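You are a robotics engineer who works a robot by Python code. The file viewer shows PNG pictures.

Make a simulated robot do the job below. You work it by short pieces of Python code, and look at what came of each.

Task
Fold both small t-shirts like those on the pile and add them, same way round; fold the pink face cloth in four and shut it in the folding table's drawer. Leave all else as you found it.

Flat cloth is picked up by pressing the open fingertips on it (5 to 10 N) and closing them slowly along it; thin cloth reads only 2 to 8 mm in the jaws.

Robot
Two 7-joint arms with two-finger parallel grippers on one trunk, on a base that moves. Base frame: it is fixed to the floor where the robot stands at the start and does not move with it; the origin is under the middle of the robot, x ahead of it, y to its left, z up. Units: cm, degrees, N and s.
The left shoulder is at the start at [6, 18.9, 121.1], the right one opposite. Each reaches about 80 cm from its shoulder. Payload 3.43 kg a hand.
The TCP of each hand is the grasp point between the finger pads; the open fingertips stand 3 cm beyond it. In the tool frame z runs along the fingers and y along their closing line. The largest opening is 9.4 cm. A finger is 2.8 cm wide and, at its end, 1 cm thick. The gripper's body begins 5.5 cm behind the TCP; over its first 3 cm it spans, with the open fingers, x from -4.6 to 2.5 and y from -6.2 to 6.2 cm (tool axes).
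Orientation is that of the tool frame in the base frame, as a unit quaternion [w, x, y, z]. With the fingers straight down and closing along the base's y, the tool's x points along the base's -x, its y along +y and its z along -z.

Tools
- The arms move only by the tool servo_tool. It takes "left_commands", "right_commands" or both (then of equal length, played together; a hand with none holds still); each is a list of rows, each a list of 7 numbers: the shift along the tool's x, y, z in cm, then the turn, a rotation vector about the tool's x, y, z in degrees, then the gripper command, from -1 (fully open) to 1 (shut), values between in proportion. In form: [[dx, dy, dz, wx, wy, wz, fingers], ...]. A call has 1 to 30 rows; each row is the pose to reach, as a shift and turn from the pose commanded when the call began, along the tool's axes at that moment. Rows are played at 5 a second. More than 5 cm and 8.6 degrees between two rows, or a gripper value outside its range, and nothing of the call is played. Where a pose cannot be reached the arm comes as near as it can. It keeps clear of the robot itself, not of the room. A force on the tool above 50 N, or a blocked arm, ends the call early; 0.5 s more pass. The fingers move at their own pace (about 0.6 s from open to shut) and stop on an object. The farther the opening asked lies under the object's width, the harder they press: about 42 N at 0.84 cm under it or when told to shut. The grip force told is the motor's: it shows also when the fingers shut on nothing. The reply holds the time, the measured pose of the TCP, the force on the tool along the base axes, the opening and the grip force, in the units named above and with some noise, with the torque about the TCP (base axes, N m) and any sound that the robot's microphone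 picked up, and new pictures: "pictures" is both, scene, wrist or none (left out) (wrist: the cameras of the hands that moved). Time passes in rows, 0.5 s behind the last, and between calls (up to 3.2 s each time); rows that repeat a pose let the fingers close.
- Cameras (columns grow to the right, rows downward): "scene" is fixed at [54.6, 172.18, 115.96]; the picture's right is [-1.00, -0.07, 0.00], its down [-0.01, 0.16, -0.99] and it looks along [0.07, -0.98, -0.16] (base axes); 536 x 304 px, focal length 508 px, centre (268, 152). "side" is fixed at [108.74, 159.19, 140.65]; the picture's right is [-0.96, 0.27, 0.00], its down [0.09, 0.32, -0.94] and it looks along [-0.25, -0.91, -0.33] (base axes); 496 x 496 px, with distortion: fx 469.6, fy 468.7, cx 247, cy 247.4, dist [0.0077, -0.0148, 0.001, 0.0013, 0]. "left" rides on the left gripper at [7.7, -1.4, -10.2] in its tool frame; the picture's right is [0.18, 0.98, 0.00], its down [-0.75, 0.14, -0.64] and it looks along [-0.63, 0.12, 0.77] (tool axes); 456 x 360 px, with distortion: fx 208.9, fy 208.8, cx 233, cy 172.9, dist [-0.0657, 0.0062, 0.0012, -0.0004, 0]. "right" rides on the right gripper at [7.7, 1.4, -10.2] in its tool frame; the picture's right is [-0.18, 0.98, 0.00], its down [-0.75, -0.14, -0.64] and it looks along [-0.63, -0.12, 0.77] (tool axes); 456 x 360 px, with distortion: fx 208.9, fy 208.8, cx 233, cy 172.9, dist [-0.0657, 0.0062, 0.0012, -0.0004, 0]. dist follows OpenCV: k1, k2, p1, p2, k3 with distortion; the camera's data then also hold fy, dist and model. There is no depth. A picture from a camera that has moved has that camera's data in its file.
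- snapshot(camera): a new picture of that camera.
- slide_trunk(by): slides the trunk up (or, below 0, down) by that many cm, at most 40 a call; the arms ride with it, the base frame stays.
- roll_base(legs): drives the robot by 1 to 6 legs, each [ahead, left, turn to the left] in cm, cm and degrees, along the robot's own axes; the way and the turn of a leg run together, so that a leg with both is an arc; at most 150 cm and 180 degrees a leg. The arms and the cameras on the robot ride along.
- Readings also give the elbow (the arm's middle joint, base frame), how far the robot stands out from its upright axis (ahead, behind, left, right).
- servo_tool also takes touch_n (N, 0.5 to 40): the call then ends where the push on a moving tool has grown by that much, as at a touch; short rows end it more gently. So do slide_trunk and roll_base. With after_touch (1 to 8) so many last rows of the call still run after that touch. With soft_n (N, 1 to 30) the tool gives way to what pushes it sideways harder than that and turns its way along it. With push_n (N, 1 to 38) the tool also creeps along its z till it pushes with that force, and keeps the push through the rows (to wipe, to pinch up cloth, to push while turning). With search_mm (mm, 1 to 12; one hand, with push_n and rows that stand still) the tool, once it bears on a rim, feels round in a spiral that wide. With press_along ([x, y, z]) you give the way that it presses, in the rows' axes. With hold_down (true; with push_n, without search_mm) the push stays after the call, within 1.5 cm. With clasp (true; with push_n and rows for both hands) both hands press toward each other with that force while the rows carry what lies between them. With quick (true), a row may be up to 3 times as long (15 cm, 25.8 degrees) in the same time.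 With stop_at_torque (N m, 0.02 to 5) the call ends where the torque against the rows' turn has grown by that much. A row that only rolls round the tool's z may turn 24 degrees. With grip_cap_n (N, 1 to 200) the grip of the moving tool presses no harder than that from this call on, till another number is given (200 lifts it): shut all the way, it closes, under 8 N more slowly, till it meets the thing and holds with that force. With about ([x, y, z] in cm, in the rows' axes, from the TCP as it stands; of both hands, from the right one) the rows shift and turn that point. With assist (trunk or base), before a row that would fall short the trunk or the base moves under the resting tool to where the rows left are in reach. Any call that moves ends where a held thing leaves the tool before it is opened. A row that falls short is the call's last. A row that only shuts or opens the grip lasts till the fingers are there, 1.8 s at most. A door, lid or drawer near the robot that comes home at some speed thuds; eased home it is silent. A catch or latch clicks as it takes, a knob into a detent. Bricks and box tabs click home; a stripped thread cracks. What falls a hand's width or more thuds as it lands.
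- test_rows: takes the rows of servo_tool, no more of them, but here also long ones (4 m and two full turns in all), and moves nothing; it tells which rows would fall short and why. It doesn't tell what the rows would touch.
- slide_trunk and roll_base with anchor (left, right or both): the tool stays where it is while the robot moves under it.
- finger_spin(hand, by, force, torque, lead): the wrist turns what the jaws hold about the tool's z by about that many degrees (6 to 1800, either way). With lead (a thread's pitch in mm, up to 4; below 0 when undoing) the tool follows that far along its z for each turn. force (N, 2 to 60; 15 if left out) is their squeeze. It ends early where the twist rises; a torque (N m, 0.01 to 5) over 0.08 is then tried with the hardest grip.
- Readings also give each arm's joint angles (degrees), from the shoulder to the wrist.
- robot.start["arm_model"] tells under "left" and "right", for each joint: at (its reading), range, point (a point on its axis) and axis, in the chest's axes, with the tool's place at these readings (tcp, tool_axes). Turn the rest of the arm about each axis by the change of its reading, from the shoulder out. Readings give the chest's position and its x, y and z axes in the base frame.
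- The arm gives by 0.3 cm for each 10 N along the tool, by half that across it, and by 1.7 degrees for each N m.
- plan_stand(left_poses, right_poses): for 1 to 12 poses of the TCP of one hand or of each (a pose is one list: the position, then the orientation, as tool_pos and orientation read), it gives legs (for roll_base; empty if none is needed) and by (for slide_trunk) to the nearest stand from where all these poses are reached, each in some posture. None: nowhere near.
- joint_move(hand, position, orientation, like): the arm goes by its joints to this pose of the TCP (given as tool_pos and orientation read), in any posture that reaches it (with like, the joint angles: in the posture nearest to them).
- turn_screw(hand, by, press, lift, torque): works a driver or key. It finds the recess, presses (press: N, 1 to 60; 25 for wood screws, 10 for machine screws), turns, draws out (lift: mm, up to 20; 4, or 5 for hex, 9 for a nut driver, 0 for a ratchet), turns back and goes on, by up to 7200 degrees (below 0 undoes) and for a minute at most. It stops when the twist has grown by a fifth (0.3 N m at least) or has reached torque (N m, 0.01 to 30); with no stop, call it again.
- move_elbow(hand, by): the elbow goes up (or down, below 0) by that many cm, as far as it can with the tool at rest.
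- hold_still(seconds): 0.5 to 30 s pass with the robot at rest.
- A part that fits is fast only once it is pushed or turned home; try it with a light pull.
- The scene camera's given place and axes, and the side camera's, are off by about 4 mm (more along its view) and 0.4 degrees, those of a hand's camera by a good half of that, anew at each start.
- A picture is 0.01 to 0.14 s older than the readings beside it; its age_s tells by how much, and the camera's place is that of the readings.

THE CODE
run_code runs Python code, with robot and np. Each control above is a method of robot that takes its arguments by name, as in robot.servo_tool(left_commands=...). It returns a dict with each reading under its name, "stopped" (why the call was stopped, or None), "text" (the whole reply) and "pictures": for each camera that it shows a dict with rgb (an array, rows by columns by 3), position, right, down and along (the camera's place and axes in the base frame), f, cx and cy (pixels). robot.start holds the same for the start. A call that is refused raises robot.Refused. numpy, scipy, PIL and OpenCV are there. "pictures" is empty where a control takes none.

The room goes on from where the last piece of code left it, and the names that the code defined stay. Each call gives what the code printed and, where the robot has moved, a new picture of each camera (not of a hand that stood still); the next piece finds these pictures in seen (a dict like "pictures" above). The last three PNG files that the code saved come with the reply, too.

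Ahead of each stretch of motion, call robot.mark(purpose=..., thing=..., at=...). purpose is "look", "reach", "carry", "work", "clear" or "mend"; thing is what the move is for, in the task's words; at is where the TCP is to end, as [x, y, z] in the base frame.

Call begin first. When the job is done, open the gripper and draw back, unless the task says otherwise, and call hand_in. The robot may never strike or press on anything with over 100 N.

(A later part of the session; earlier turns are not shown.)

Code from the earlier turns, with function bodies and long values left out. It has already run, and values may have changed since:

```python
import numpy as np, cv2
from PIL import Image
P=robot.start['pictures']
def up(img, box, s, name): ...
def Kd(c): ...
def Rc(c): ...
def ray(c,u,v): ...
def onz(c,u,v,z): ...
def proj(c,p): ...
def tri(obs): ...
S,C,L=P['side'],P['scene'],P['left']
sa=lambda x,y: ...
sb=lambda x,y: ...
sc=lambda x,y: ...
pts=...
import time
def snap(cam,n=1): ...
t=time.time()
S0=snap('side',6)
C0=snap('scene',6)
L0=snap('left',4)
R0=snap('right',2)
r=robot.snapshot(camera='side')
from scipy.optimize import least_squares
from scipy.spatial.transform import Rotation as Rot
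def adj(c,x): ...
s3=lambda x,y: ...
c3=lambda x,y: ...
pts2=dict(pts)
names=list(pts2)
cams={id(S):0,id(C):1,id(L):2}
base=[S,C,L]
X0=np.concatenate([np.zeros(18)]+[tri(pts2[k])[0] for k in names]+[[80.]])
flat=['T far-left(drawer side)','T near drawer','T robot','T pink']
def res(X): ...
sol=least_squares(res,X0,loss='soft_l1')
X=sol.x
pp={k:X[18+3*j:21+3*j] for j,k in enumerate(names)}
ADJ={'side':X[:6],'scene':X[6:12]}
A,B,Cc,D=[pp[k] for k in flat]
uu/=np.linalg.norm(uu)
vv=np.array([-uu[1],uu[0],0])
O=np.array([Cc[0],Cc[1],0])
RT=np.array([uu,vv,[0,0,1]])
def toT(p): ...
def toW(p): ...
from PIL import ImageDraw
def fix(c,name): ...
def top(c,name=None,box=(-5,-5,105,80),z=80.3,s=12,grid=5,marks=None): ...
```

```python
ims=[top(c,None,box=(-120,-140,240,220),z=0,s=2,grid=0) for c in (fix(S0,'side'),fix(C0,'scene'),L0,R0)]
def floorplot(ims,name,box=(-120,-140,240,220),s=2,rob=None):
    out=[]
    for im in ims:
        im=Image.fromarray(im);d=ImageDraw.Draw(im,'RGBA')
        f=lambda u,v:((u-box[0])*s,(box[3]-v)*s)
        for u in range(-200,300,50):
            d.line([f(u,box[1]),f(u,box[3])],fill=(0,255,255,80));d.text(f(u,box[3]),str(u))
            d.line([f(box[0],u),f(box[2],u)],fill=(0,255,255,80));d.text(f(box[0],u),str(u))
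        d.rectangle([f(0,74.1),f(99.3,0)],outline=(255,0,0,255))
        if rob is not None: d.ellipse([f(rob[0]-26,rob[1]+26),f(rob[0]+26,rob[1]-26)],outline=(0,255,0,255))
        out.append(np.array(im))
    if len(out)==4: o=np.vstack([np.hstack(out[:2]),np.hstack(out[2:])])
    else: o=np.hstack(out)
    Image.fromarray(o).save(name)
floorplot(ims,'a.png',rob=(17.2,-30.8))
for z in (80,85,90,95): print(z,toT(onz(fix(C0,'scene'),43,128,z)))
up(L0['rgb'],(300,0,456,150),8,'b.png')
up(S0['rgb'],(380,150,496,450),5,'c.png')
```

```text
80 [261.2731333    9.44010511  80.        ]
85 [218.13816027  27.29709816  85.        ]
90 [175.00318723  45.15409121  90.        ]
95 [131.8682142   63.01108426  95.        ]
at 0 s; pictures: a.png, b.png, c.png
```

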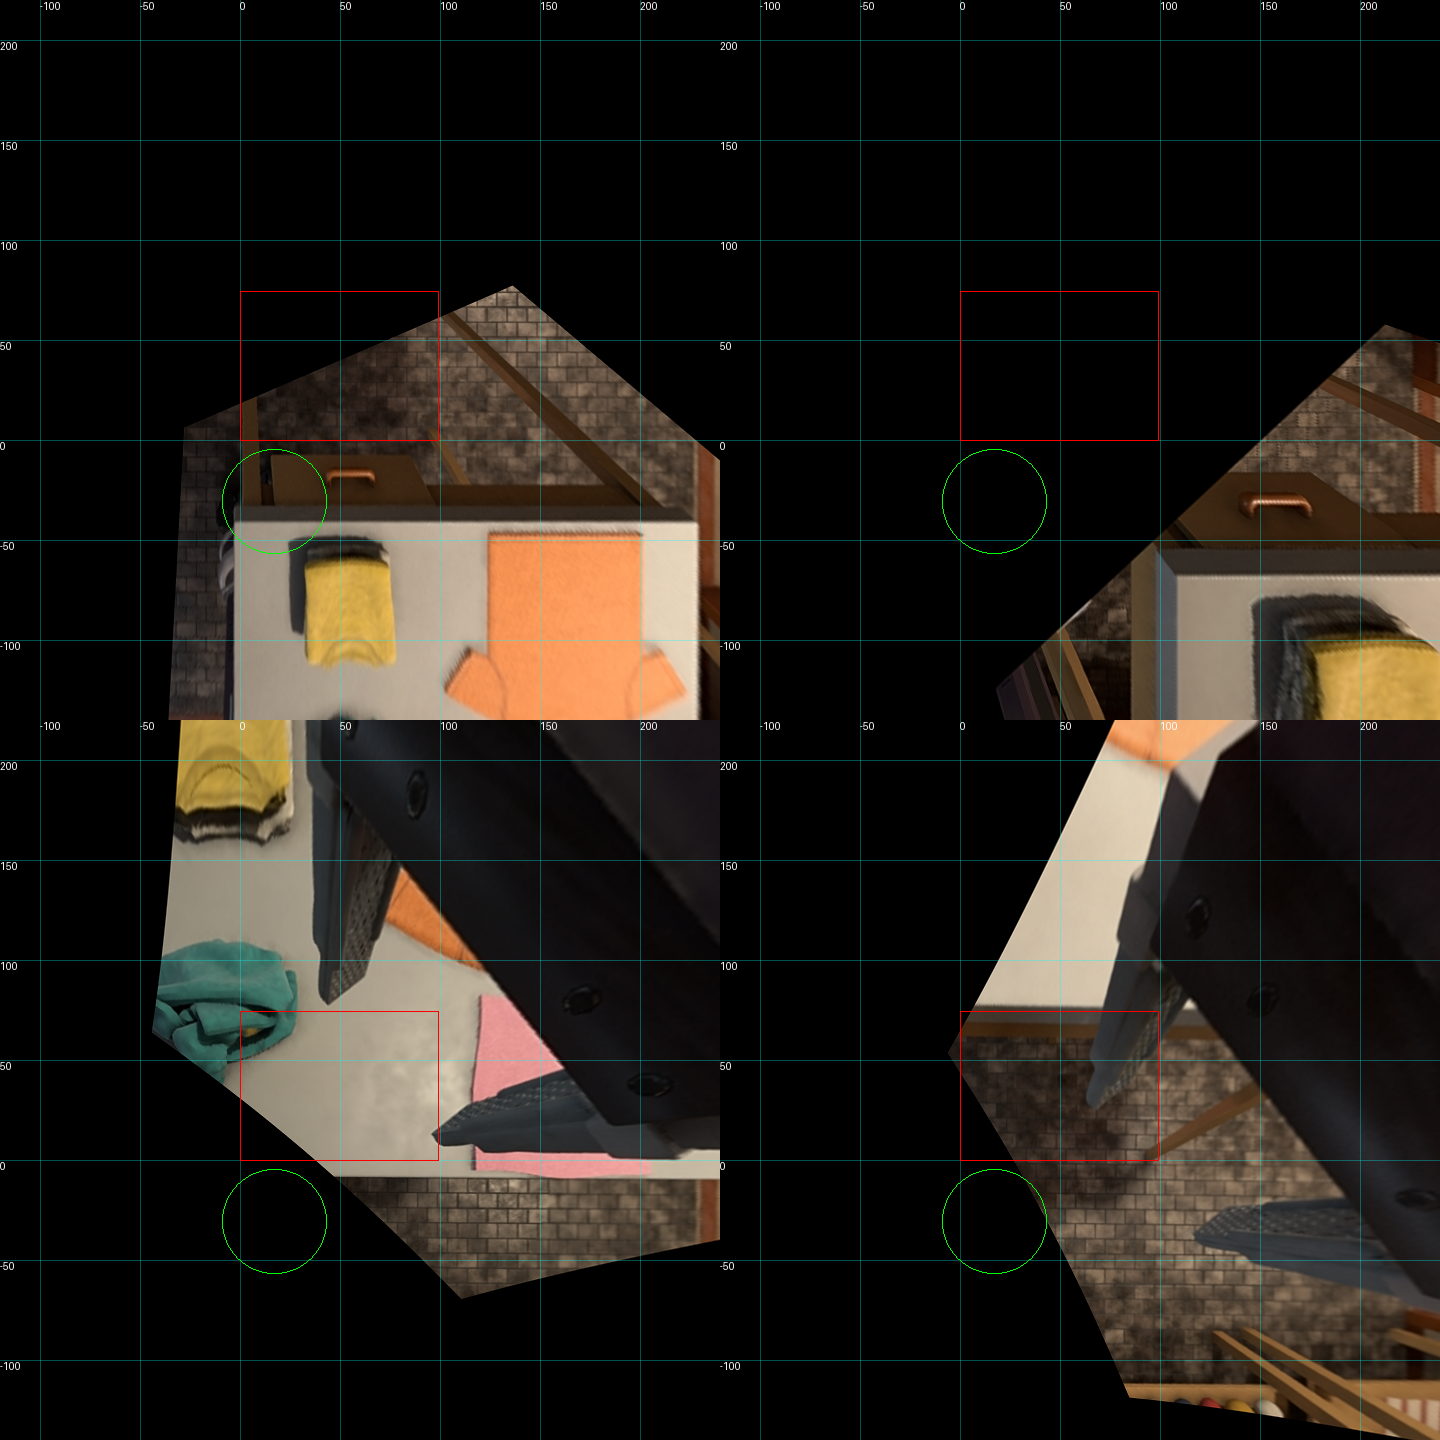

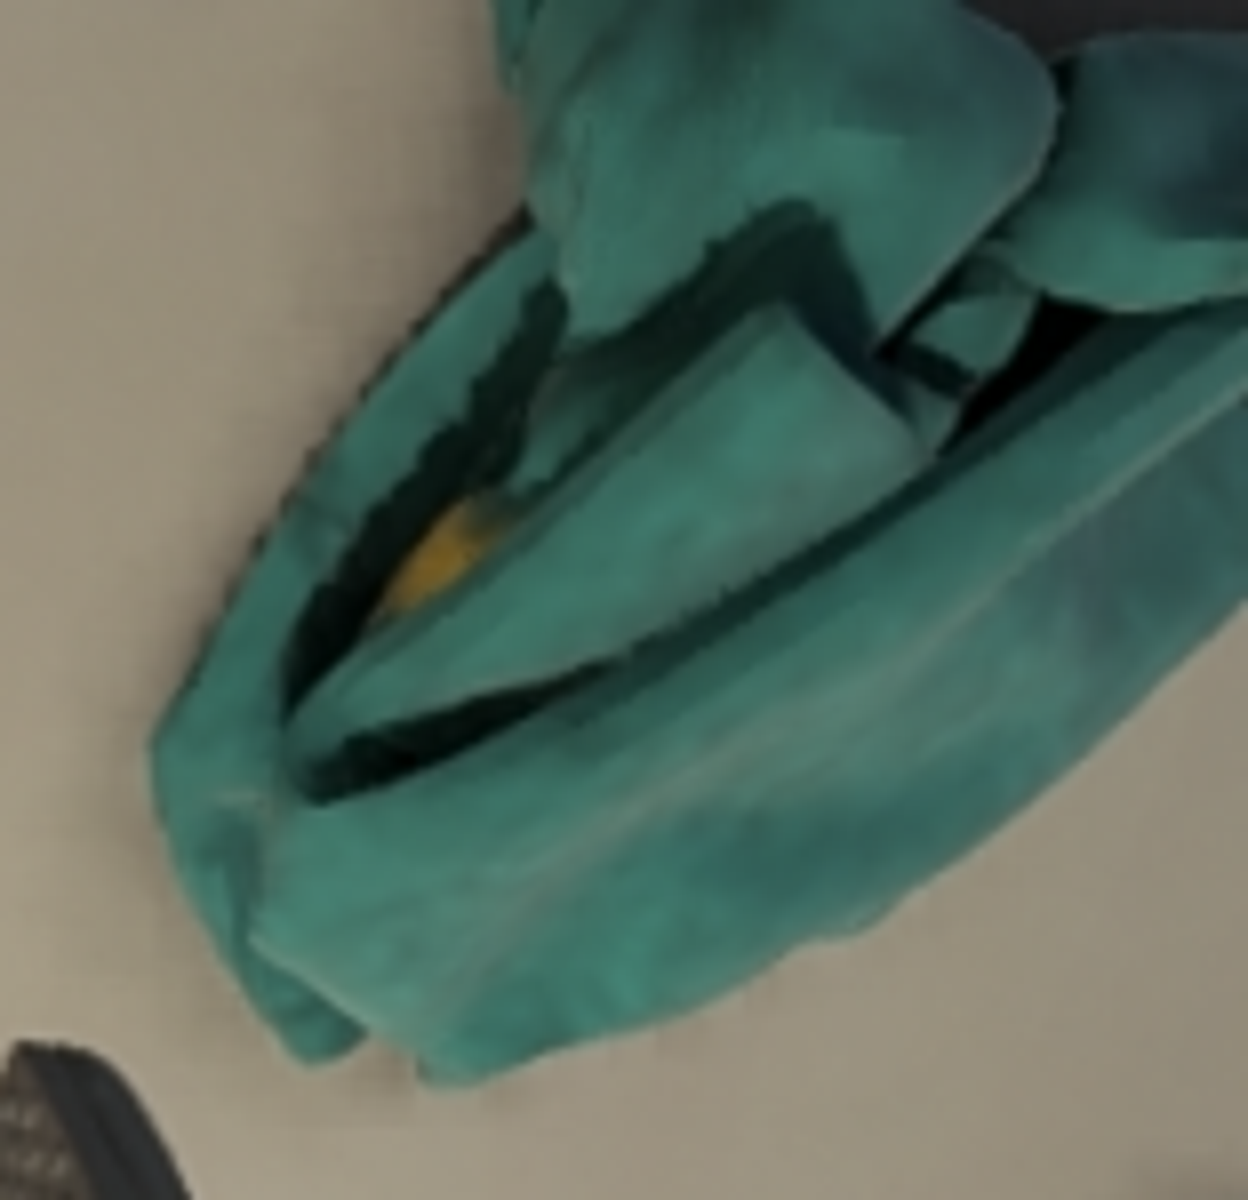

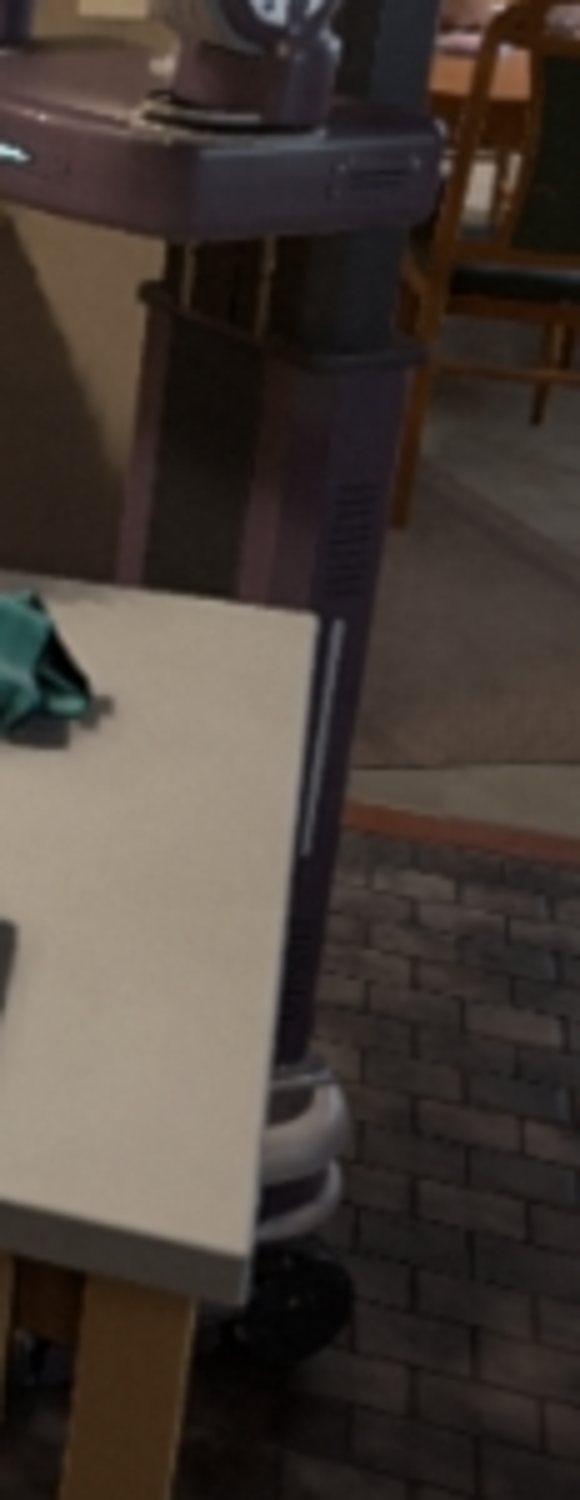

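```python
Sf,Cf=fix(S0,'side'),fix(C0,'scene')
s3=lambda x,y:(Sf,(x+.5)/3-.5,(y+.5)/3-.5)
c3=lambda x,y:(Cf,(x+.5)/3-.5,(y+.5)/3-.5)
for k,o in {'led':[s3(1146,542),c3(1302,288)],'plate corner bottom':[s3(1253,592),c3(1385,335)],'col rim front':[s3(1228,624),c3(1478,425)],'col rim corner':[s3(1325,664),c3(1550,456)],'stripe top':[s3(1343,823),c3(1589,660)],'stripe bot':[s3(1324,962),c3(1575,848)]}.items():
    print(k,*tri(o))
for zz in (20,25,30,35): print('ring',zz,onz(Sf,449,375,zz).round(1), onz(Cf,430,303,zz).round(1))
AM=robot.start['arm_model']
def fk(hand,q,allp=False):
    m=AM[hand];R=np.eye(3);t=np.zeros(3);ps=[]
    for i in range(7):
        a=np.array(m['axis'][i]);a=a/np.linalg.norm(a);p=np.array(m['point'][i])
        ps.append(R@p+t)
        Ri=Rot.from_rotvec(a*np.radians(q[i]-m['at'][i])).as_matrix()
        t=R@(p-Ri@p)+t;R=R@Ri
    Rt=R@np.array(m['tool_axes']).T;pt=R@np.array(m['tcp'])+t
    return (pt,Rt,np.array(ps+[pt])) if allp else (pt,Rt)
def q2R(q): return Rot.from_quat([q[1],q[2],q[3],q[0]]).as_matrix()
def R2q(R):
    q=Rot.from_matrix(R).as_quat();return [q[3],q[0],q[1],q[2]]
ST=dict(robot.start)
def cur(h): return np.array(ST[h+'_tool_pos'],float),q2R(ST[h+'_orientation'])
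def rel(p0,R0,p,R,g): return list(R0.T@(p-p0))+list(np.degrees(Rot.from_matrix(R0.T@R).as_rotvec()))+[g]
p0,R0_=cur('left')
Rd=np.diag([-1.,1,-1])
for p in [(60,19,83),(64,19,83),(30,19,83),(24,19,83),(18,19,83),(24,0,83),(15,40,83),(50,-10,83)]:
    r=robot.test_rows(left_commands=[rel(p0,R0_,np.array(p,float),Rd,-1)]);print(p,r['text'])
print(r.keys())
```

```text
led [ 15.17537362   6.84663814 106.73666785] [array([ 0.1, -0.1]), array([-0.1,  0.2])]
plate corner bottom [ 10.8798673   22.90881598 103.47192941] [array([-0.4,  0.8]), array([ 0.5, -0.9])]
col rim front [-10.33552335 -11.34307133  89.8421322 ] [array([-0.2,  0.3]), array([ 0.2, -0.4])]
col rim corner [-10.23199927  10.2556703   89.80738407] [array([-0.3,  0.6]), array([ 0.4, -0.7])]
stripe top [-14.67492538  12.70912609  68.36570634] [array([ 0.1, -0.1]), array([-0.1,  0.1])]
stripe bot [-14.7895818   12.90295274  47.64909074] [array([ 0. , -0.1]), array([-0. ,  0.1])]
ring 20 [-22.7  13.4  20. ] [  4.2 -28.   20. ]
ring 25 [-17.3  19.5  25. ] [  6.8 -17.6  25. ]
ring 30 [-11.8  25.5  30. ] [ 9.4 -7.1 30. ]
ring 35 [-6.4 31.5 35. ] [12.   3.3 35. ]
(60, 19, 83) every row is in reach
(64, 19, 83) left hand would fall short: row 1 (row 1: joint 6 at its end (1 is at the shoulder); short by 2.3 cm and 0.0 degrees; no clear posture reaches the last pose from here; it does with the base 10.0 cm ahead and 0.0 to the left; it does with the tool turned by [21.0, -21.0, 0.0] degrees about the base axes; with assist the robot looks for a place from which the rows are in reach)
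(30, 19, 83) every row is in reach
(24, 19, 83) every row is in reach
(18, 19, 83) left hand would fall short: row 1 (row 1: the arm would meet the robot's body; short by 2.6 cm and 0.0 degrees; the last pose is in reach with the trunk moved by 5.0 cm; with assist the robot looks for a place from which the rows are in reach)
(24, 0, 83) every row is in reach
(15, 40, 83) every row is in reach
(50, -10, 83) every row is in reach
dict_keys(['stopped', 'text', 'every row is in reach', 'pictures'])
at 0 s; pictures: scene, side
```

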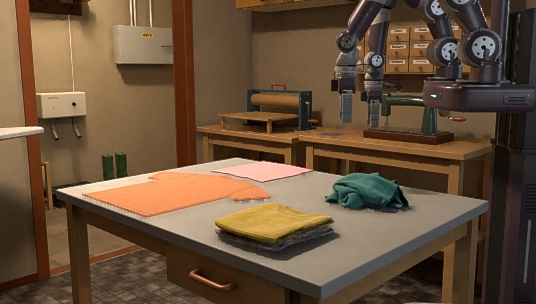

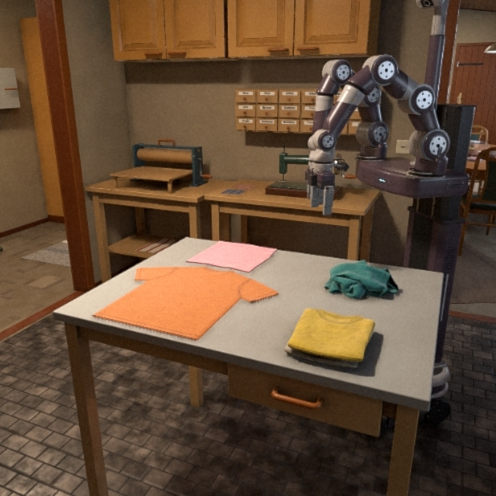

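```python
TH=np.degrees(np.arctan2(uu[1],uu[0]))
def upd(r):
    for k,v in r.items():
        if k!='pictures': ST[k]=v
    return r
def basepose():
    x,y,h=ST['robot x, y, heading'];p=toT([x,y,0]);return np.array([p[0],p[1],h-TH])
def legs_to(targets,start=None):
    b=basepose() if start is None else np.array(start,float);L=[]
    for t in targets:
        t=np.array(t,float);dth=(t[2]-b[2]+180)%360-180;a=np.radians(b[2]+dth/2);d=t[:2]-b[:2]
        k=np.sinc(np.radians(dth)/2/np.pi)
        L.append([float((d[0]*np.cos(a)+d[1]*np.sin(a))/k),float((-d[0]*np.sin(a)+d[1]*np.cos(a))/k),float(dth)]);b=t
    return L
def drive(targets,**kw):
    r=upd(robot.roll_base(legs=legs_to(targets),**kw));print('base',basepose().round(1),r['stopped']);return r
def tcp_after(h,t):
    b=basepose();p=toT(cur(h)[0]);a=np.radians(t[2]-b[2]);d=p[:2]-b[:2]
    return toW([t[0]+d[0]*np.cos(a)-d[1]*np.sin(a),t[1]+d[0]*np.sin(a)+d[1]*np.cos(a),p[2]])
def mark(purpose,thing,atT): robot.mark(purpose=purpose,thing=thing,at=[float(x) for x in toW(atT)])
print(basepose())
mark('reach','orange t-shirt',[85.5,70,83])
r=drive([(-8,-34,90)]);print(r['text'])
L1=snap('left',2);R1=snap('right',2)
floorplot([top(c,None,box=(-160,-80,160,280),z=0,s=2,grid=0) for c in (L1,R1)],'a.png',box=(-160,-80,160,280),rob=basepose())
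up(L1['rgb'],(0,0,456,360),2,'b.png');up(R1['rgb'],(0,0,456,360),3,'c.png')
```

```text
[ 17.09117129 -30.8639248   38.85536631]
base [ -8.  -33.6  90.6] None
time: 2.9
left_tool_pos: [-7.16, 58.0, 102.68]
left_orientation: [0.002, -0.434, 0.901, 0.002]
left_ft_force: [0.0, 0.0, 0.1]
left_ft_torque: [-0.01, 0.0, -0.01]
left_finger_gap: 9.41
left_grip_force: 0.1
left_joint angles: [-3.9, 24.6, 20.4, 102.7, -0.2, 31.9, 3.9]
left_elbow: [-19.0, 44.9, 144.31]
right_tool_pos: [10.34, 27.95, 97.36]
right_orientation: [-0.002, -0.433, 0.901, -0.001]
right_ft_force: [0.0, -0.2, 0.2]
right_ft_torque: [0.01, -0.01, -0.01]
right_finger_gap: 9.41
right_grip_force: 0.1
right_joint angles: [-6.5, 17.0, 30.4, 126.1, 0.0, 6.5, 6.9]
right_elbow: [6.82, 22.4, 144.5]
trunk travel left (down, up): [-78.3, 20.7]
robot x, y, heading: [-21.48, 13.61, 51.7]
stands out: [48.0, 26.0, 26.0, 26.0]
chest position: [-21.41, 13.62, 121.04]
chest axes: [[0.6204, 0.7843, -0.0017], [-0.7843, 0.6204, 0.0006], [0.0015, 0.001, 1.0]]
at 3 s; pictures: scene, right, left, side, a.png, b.png, c.png
```

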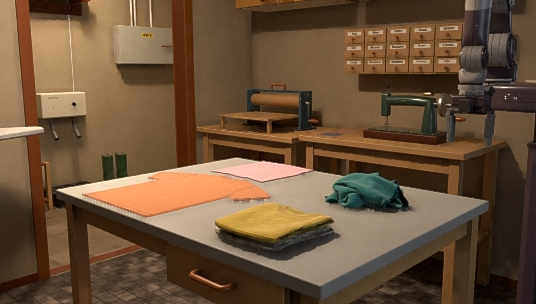

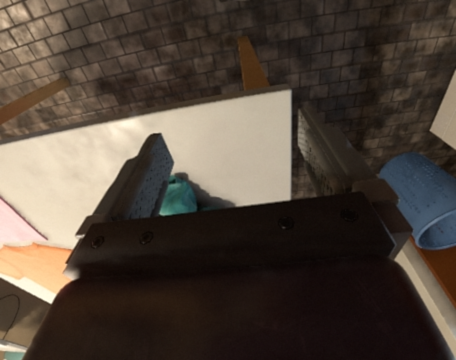

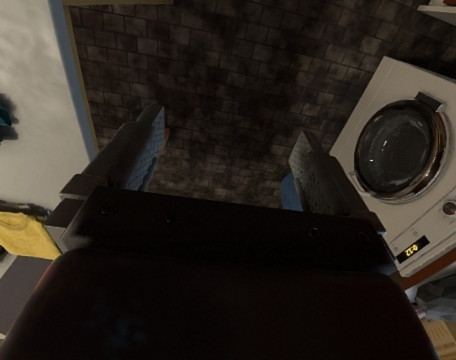

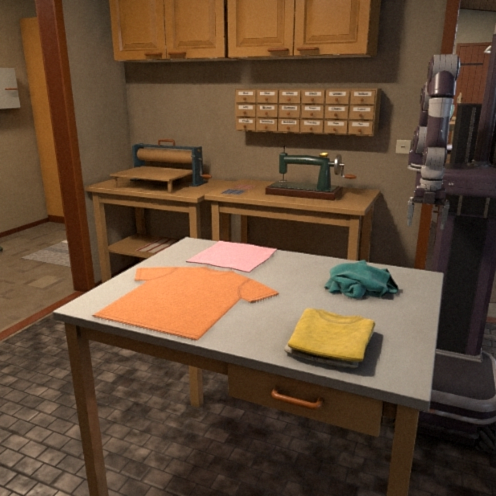

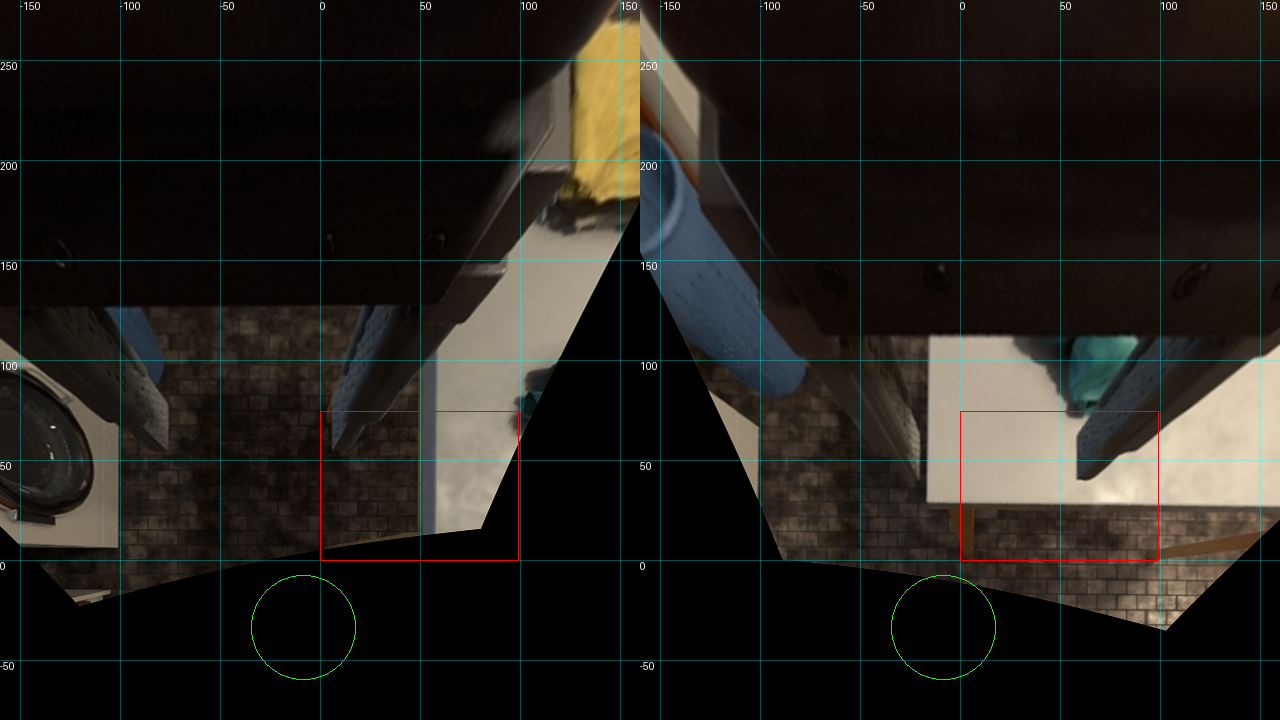

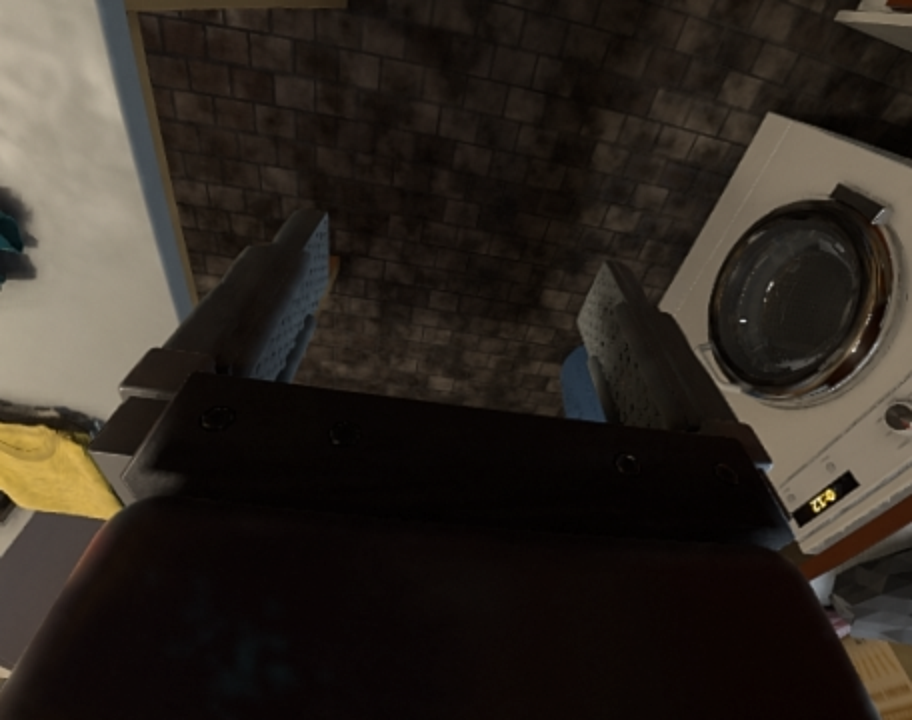

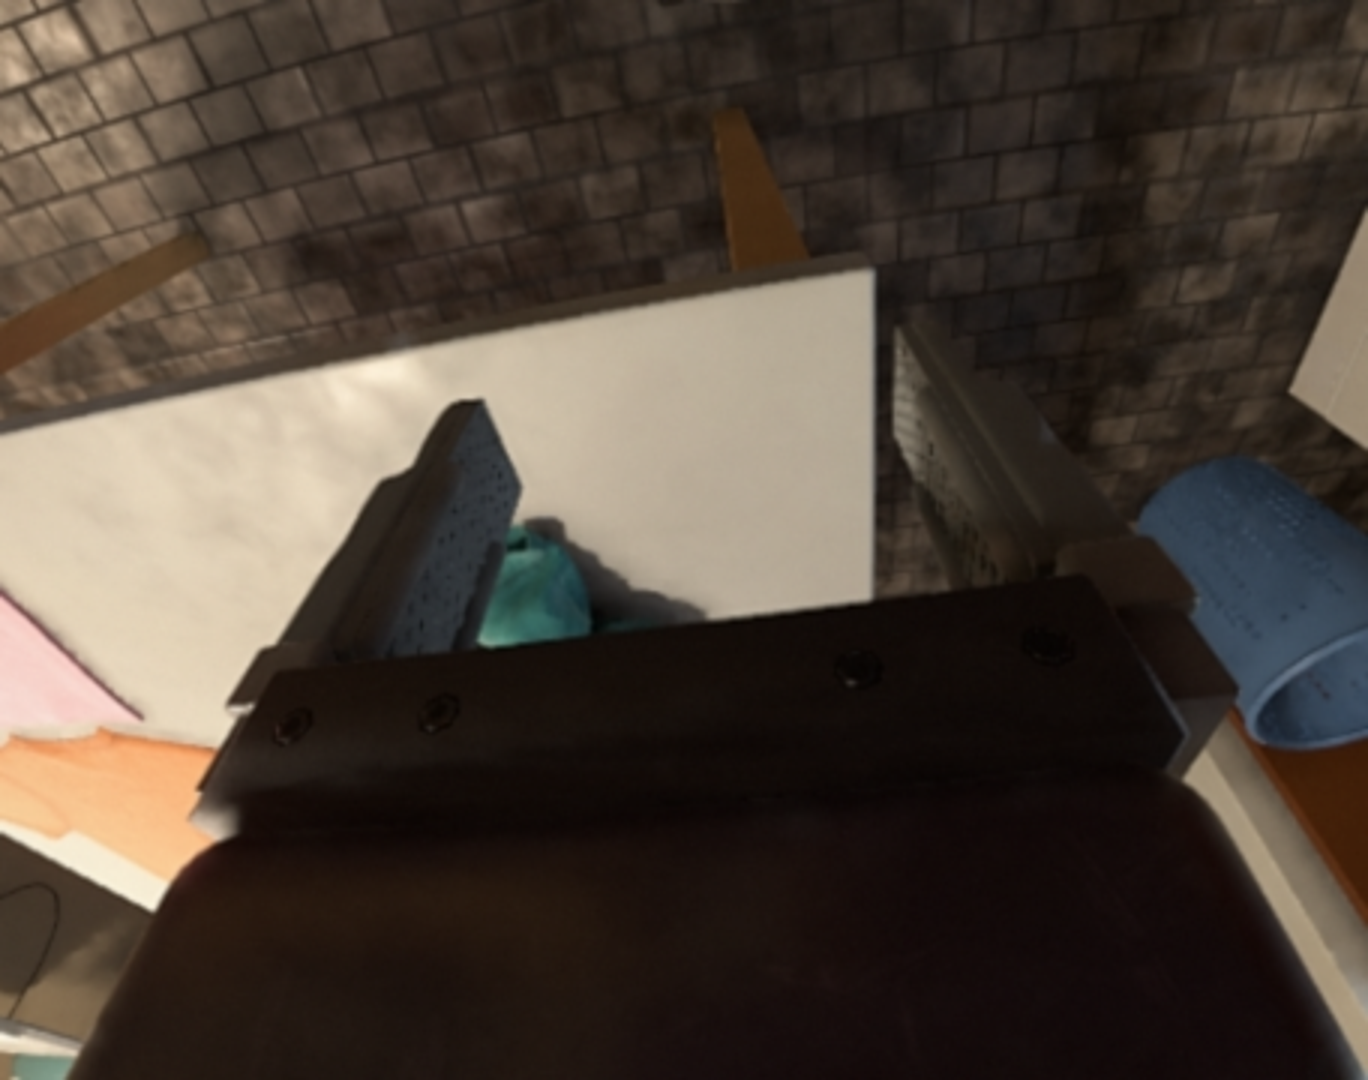

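```python
r=drive([(-32,-14,70),(-34,62,15)])
L1=snap('left',3);R1=snap('right',3);S1=snap('side',2)
floorplot([top(c,None,box=(-100,-60,220,300),z=0,s=2,grid=0) for c in (L1,R1)],'a.png',box=(-100,-60,220,300),rob=basepose())
up(L1['rgb'],(0,0,456,360),2,'b.png');up(R1['rgb'],(0,0,456,360),3,'c.png')
```

```text
base [-32.9  61.7  14.4] None
at 9 s; pictures: scene, right, left, side, a.png, b.png, c.png
```

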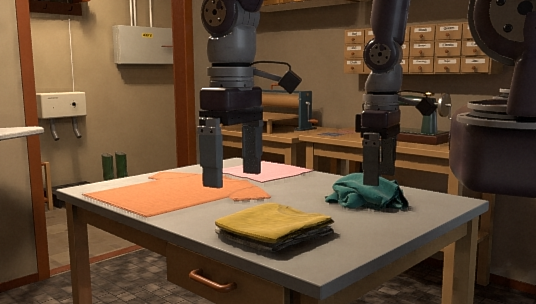

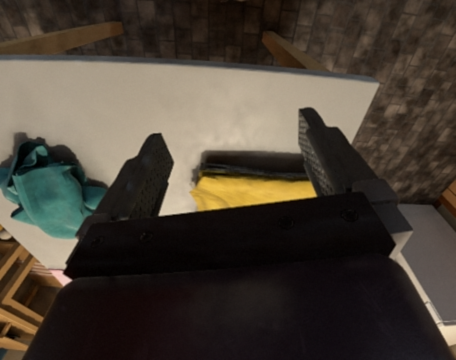

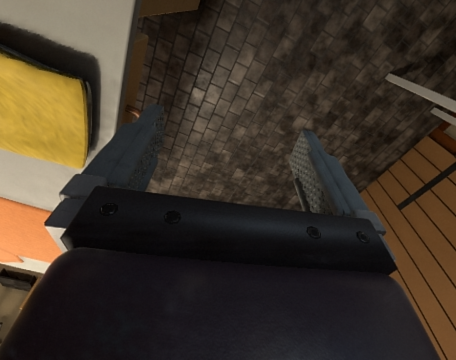

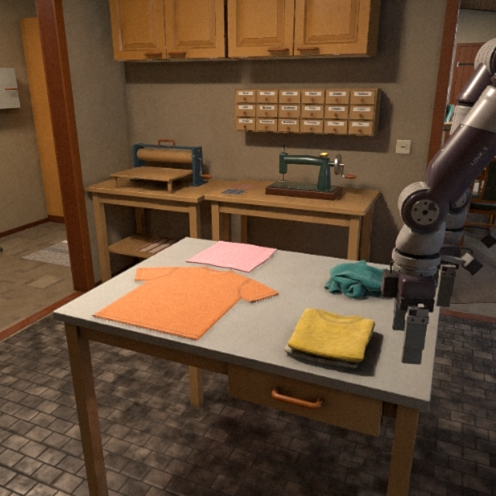

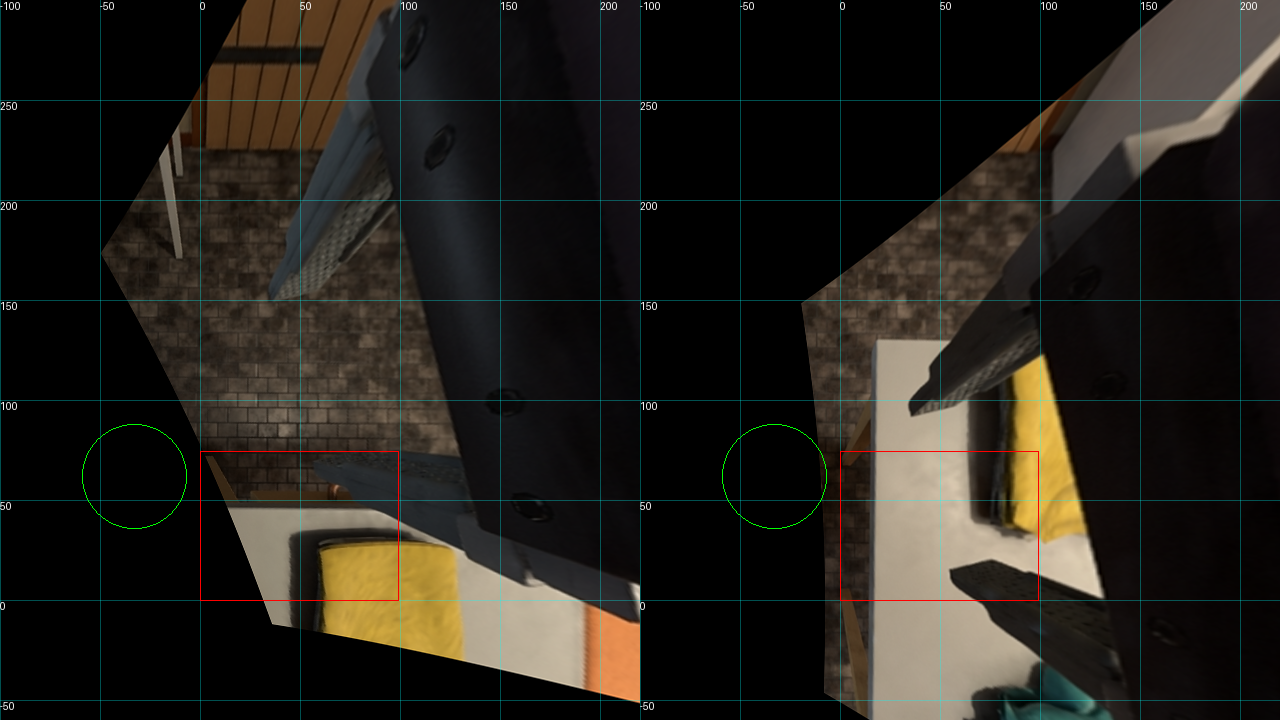

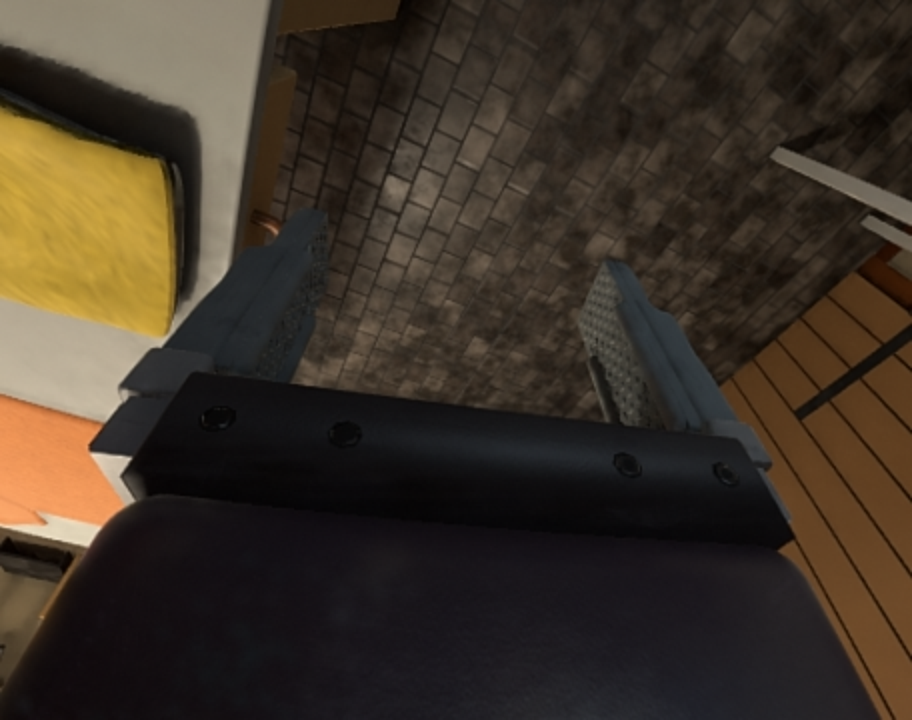

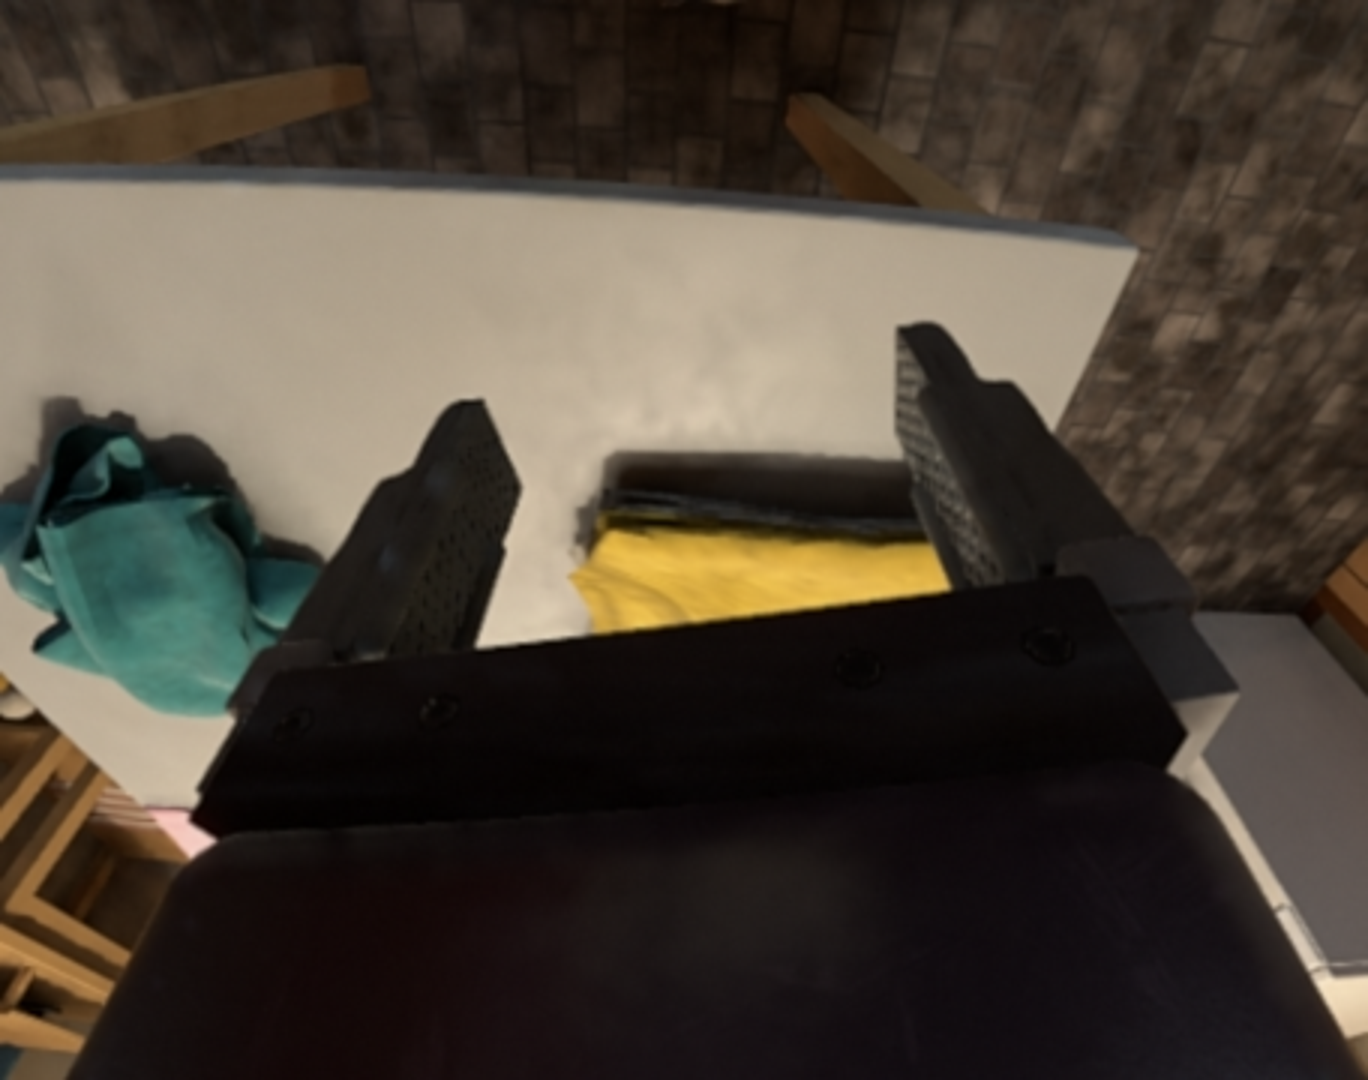

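```python
from scipy.spatial.transform import Slerp
def ori(yaw,tilt=0,tdir=0,tilt2=0,tdir2=0):
    """table frame; yaw: way the hand faces (-x tool); fingers swung by tilt toward direction tdir"""
    f=np.array([np.cos(np.radians(yaw)),np.sin(np.radians(yaw)),0]);z=np.array([0,0,-1.]);x=-f;R=np.array([x,np.cross(z,x),z]).T
    for t,d in ((tilt,tdir),(tilt2,tdir2)):
        dv=np.array([np.cos(np.radians(d)),np.sin(np.radians(d)),0]);R=Rot.from_rotvec(np.cross(z,dv)*np.radians(t)).as_matrix()@R
    return R
def G(gap): return float(np.clip(1-2*gap/9.4,-1,1))
TIP=3.0
def curT(h):
    p,R=cur(h);return toT(p),RT@R
def tipT(h):
    p,R=curT(h);return p+R[:,2]*TIP,R
GAP={'left':9.4,'right':9.4}
# a pose is (tip position, R, gap) in table frame
def now(h):
    p,R=tipT(h);return (p,R,GAP[h])
def PZ(u,v,z,R,gap): return (np.array([u,v,z],float),R,gap)
def rows_of(h,poses,base=None):
    p0,R0=curT(h);out=[]
    for p,R,g in poses:
        p=p-R[:,2]*TIP
        if base is not None:
            b=basepose();Rz=Rot.from_euler('z',b[2]-base[2],degrees=True).as_matrix()
            p=Rz@(p-[base[0],base[1],0])+[b[0],b[1],0];R=Rz@R
            if len(base)>3: p=p-[0,0,base[3]]
        out.append([float(x) for x in rel(p0,R0,p,R,G(g))])
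    return out
def test(left=None,right=None,base=None):
    kw={}
    if left: kw['left_commands']=rows_of('left',left,base)
    if right: kw['right_commands']=rows_of('right',right,base)
    try: return robot.test_rows(**kw)['text']
    except robot.Refused as e: return 'REFUSED '+str(e)
UC=70.7;ZT=80.1
def foldkeys(side,th=50,ts=25):
    s=side; out=0 if s>0 else 180; inn=out+180
    hem=[];slv=[]
    for a in np.linspace(0,1,5):
        ph=a*np.pi
        hem.append(PZ(UC+s*(8.8+6.5*np.cos(ph)),69,ZT+.5+5*np.sin(ph)+1.2*a,ori(inn,th*a,out),0))
        slv.append(PZ(UC+s*(8.8+12*np.cos(ph)),41,ZT+.5+9*np.sin(ph)+1.2*a,ori(-90,ts*a,out),0))
    up_=lambda P:(P[0]+[0,0,8],P[1],P[2])
    return [up_(hem[0])]+hem,[up_(slv[0])]+slv
for b in [(70,94,-90),(66,94,-90),(70,96,-90),(70,92,-90)]:
    h,s=foldkeys(1);print(b,'R',test(left=s,right=h,base=b))
    h,s=foldkeys(-1);print(b,'L',test(left=h,right=s,base=b))
```

```text
(70, 94, -90) R left hand would fall short: row 6 (row 6: joint 3, 6 at its end (1 is at the shoulder); short by 7.3 cm and 7.0 degrees; another posture of the arm reaches the last pose; with assist the robot looks for a place from which the rows are in reach)
(70, 94, -90) L right hand would fall short: row 5, 6 (row 5: joint 6 at its end (1 is at the shoulder); short by 1.0 cm and 1.0 degrees; the last pose is in reach with the trunk moved by -20.0 cm; with assist the robot looks for a place from which the rows are in reach)
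(66, 94, -90) R left hand would fall short: row 1, 6 (row 1: the arm would meet the other arm; short by 0.9 cm and 0.0 degrees; another posture of the arm reaches the last pose; with assist the robot looks for a place from which the rows are in reach)
(66, 94, -90) L right hand would fall short: row 5, 6 (row 5: joint 6 at its end (1 is at the shoulder); short by 4.0 cm and 3.0 degrees; no clear posture reaches the last pose from here; it does with the base 0.0 cm ahead and 10.0 to the left and the trunk moved by -15.0; with assist the robot looks for a place from which the rows are in reach)
(70, 96, -90) R left hand would fall short: row 5, 6 (row 5: joint 3, 6 at its end (1 is at the shoulder); short by 2.4 cm and 2.0 degrees; the last pose is in reach with the trunk moved by -5.0 cm; with assist the robot looks for a place from which the rows are in reach)
(70, 96, -90) L right hand would fall short: row 5, 6 (row 5: joint 6 at its end (1 is at the shoulder); short by 3.3 cm and 2.0 degrees; the last pose is in reach with the trunk moved by -10.0 cm; with assist the robot looks for a place from which the rows are in reach)
(70, 92, -90) R left hand would fall short: row 6 (row 6: joint 6 at its end (1 is at the shoulder); short by 4.9 cm and 4.0 degrees; another posture of the arm reaches the last pose; with assist the robot looks for a place from which the rows are in reach)
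(70, 92, -90) L right hand would fall short: row 6 (row 6: joint 6 at its end (1 is at the shoulder); short by 5.8 cm and 5.0 degrees; no clear posture reaches the last pose from here; it does with the base 0.0 cm ahead and 10.0 to the left; it does with the tool turned by [14.0, -6.0, 0.0] degrees about the base axes; with assist the robot looks for a place from which the rows are in reach)
at 9 s; pictures: scene, side
```

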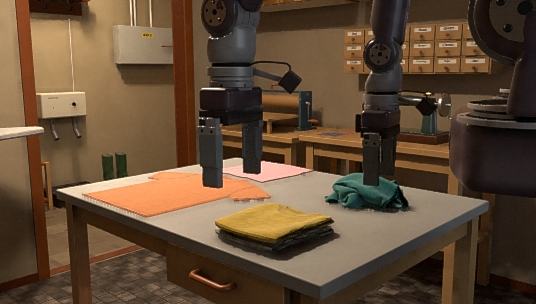

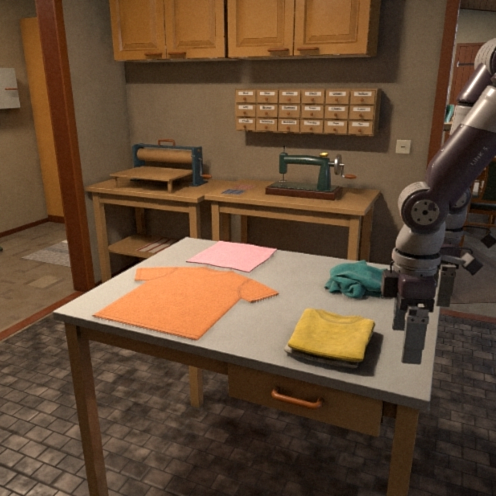

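```python
def foldkeys(side,th=50,ts=25,tf=20,n=7):
    s=side; out=0 if s>0 else 180; inn=out+180
    hem=[];slv=[]
    for a in np.linspace(0,1,n):
        ph=a*np.pi
        hem.append(PZ(UC+s*(8.8+6.5*np.cos(ph)),69,ZT+.5+5*np.sin(ph)+1.2*a,ori(inn,th*a,out),0))
        slv.append(PZ(UC+s*(8.8+12*np.cos(ph)),41,ZT+.5+9*np.sin(ph)+1.2*a,ori(-90,ts*a,out,tf*a,-90),0))
    up_=lambda P:(P[0]+[0,0,5],P[1],P[2])
    return [up_(hem[0])]+hem+[up_(hem[-1])],[up_(slv[0])]+slv+[up_(slv[-1])]
for b in [(71,94,-90),(71,92,-90),(71,90,-90)]:
  for ts,tf in [(15,20),(25,25)]:
    h,s=foldkeys(1,ts=ts,tf=tf);print(b,ts,tf,'R',test(left=s,right=h,base=b)[:160])
    h,s=foldkeys(-1,ts=ts,tf=tf);print(b,ts,tf,'L',test(left=h,right=s,base=b)[:160])
```

```text
(71, 94, -90) 15 20 R every row is in reach
(71, 94, -90) 15 20 L every row is in reach
(71, 94, -90) 25 25 R every row is in reach
(71, 94, -90) 25 25 L every row is in reach
(71, 92, -90) 15 20 R every row is in reach
(71, 92, -90) 15 20 L every row is in reach
(71, 92, -90) 25 25 R every row is in reach
(71, 92, -90) 25 25 L every row is in reach
(71, 90, -90) 15 20 R every row is in reach
(71, 90, -90) 15 20 L every row is in reach
(71, 90, -90) 25 25 R every row is in reach
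(71, 90, -90) 25 25 L every row is in reach
at 9 s; pictures: scene, side
```

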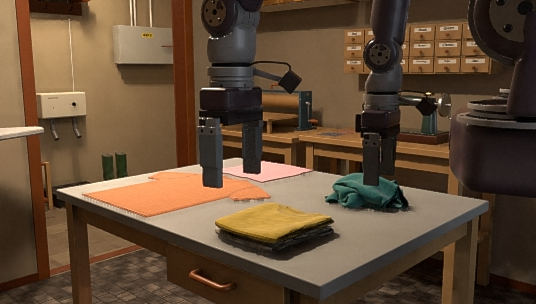

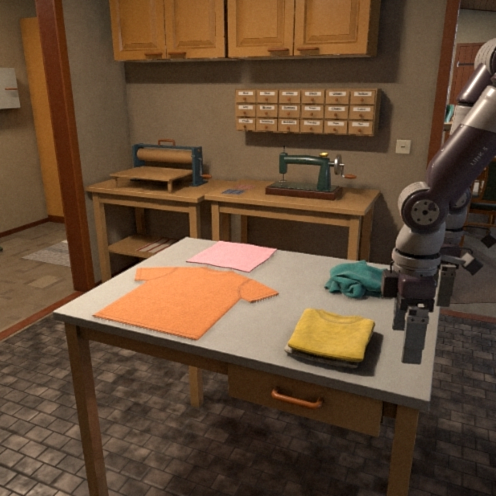

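```python
for b in [(69,96,-90),(70,97,-90)]:
  for ts,tf in [(20,25)]:
    h,s=foldkeys(1,ts=ts,tf=tf);print(b,ts,tf,'R',test(left=s,right=h,base=b)[:160])
    h,s=foldkeys(-1,ts=ts,tf=tf);print(b,ts,tf,'L',test(left=h,right=s,base=b)[:160])
mark('reach','orange t-shirt',[85.5,70,83])
r=drive([(-26,98,-30),(8,110,-75),(69.5,98,-90)])
L1=snap('left',3);R1=snap('right',3)
def mosaic(cs,name,box,z,s=12,grid=5,marks=None):
    ims=[]
    for c in cs:
        top(c,'_t.png',box=box,z=z,s=s,grid=grid,marks=marks);ims.append(np.array(Image.open('_t.png')))
    import os;os.remove('_t.png')
    Image.fromarray(np.hstack(ims)).save(name)
mosaic([L1,R1],'a.png',(42,22,102,85),80.5)
```

```text
(69, 96, -90) 20 25 R every row is in reach
(69, 96, -90) 20 25 L every row is in reach
(70, 97, -90) 20 25 R every row is in reach
(70, 97, -90) 20 25 L every row is in reach
base [ 68.8  98.4 -89.8] None
at 17 s; pictures: scene, right, left, side, a.png
```

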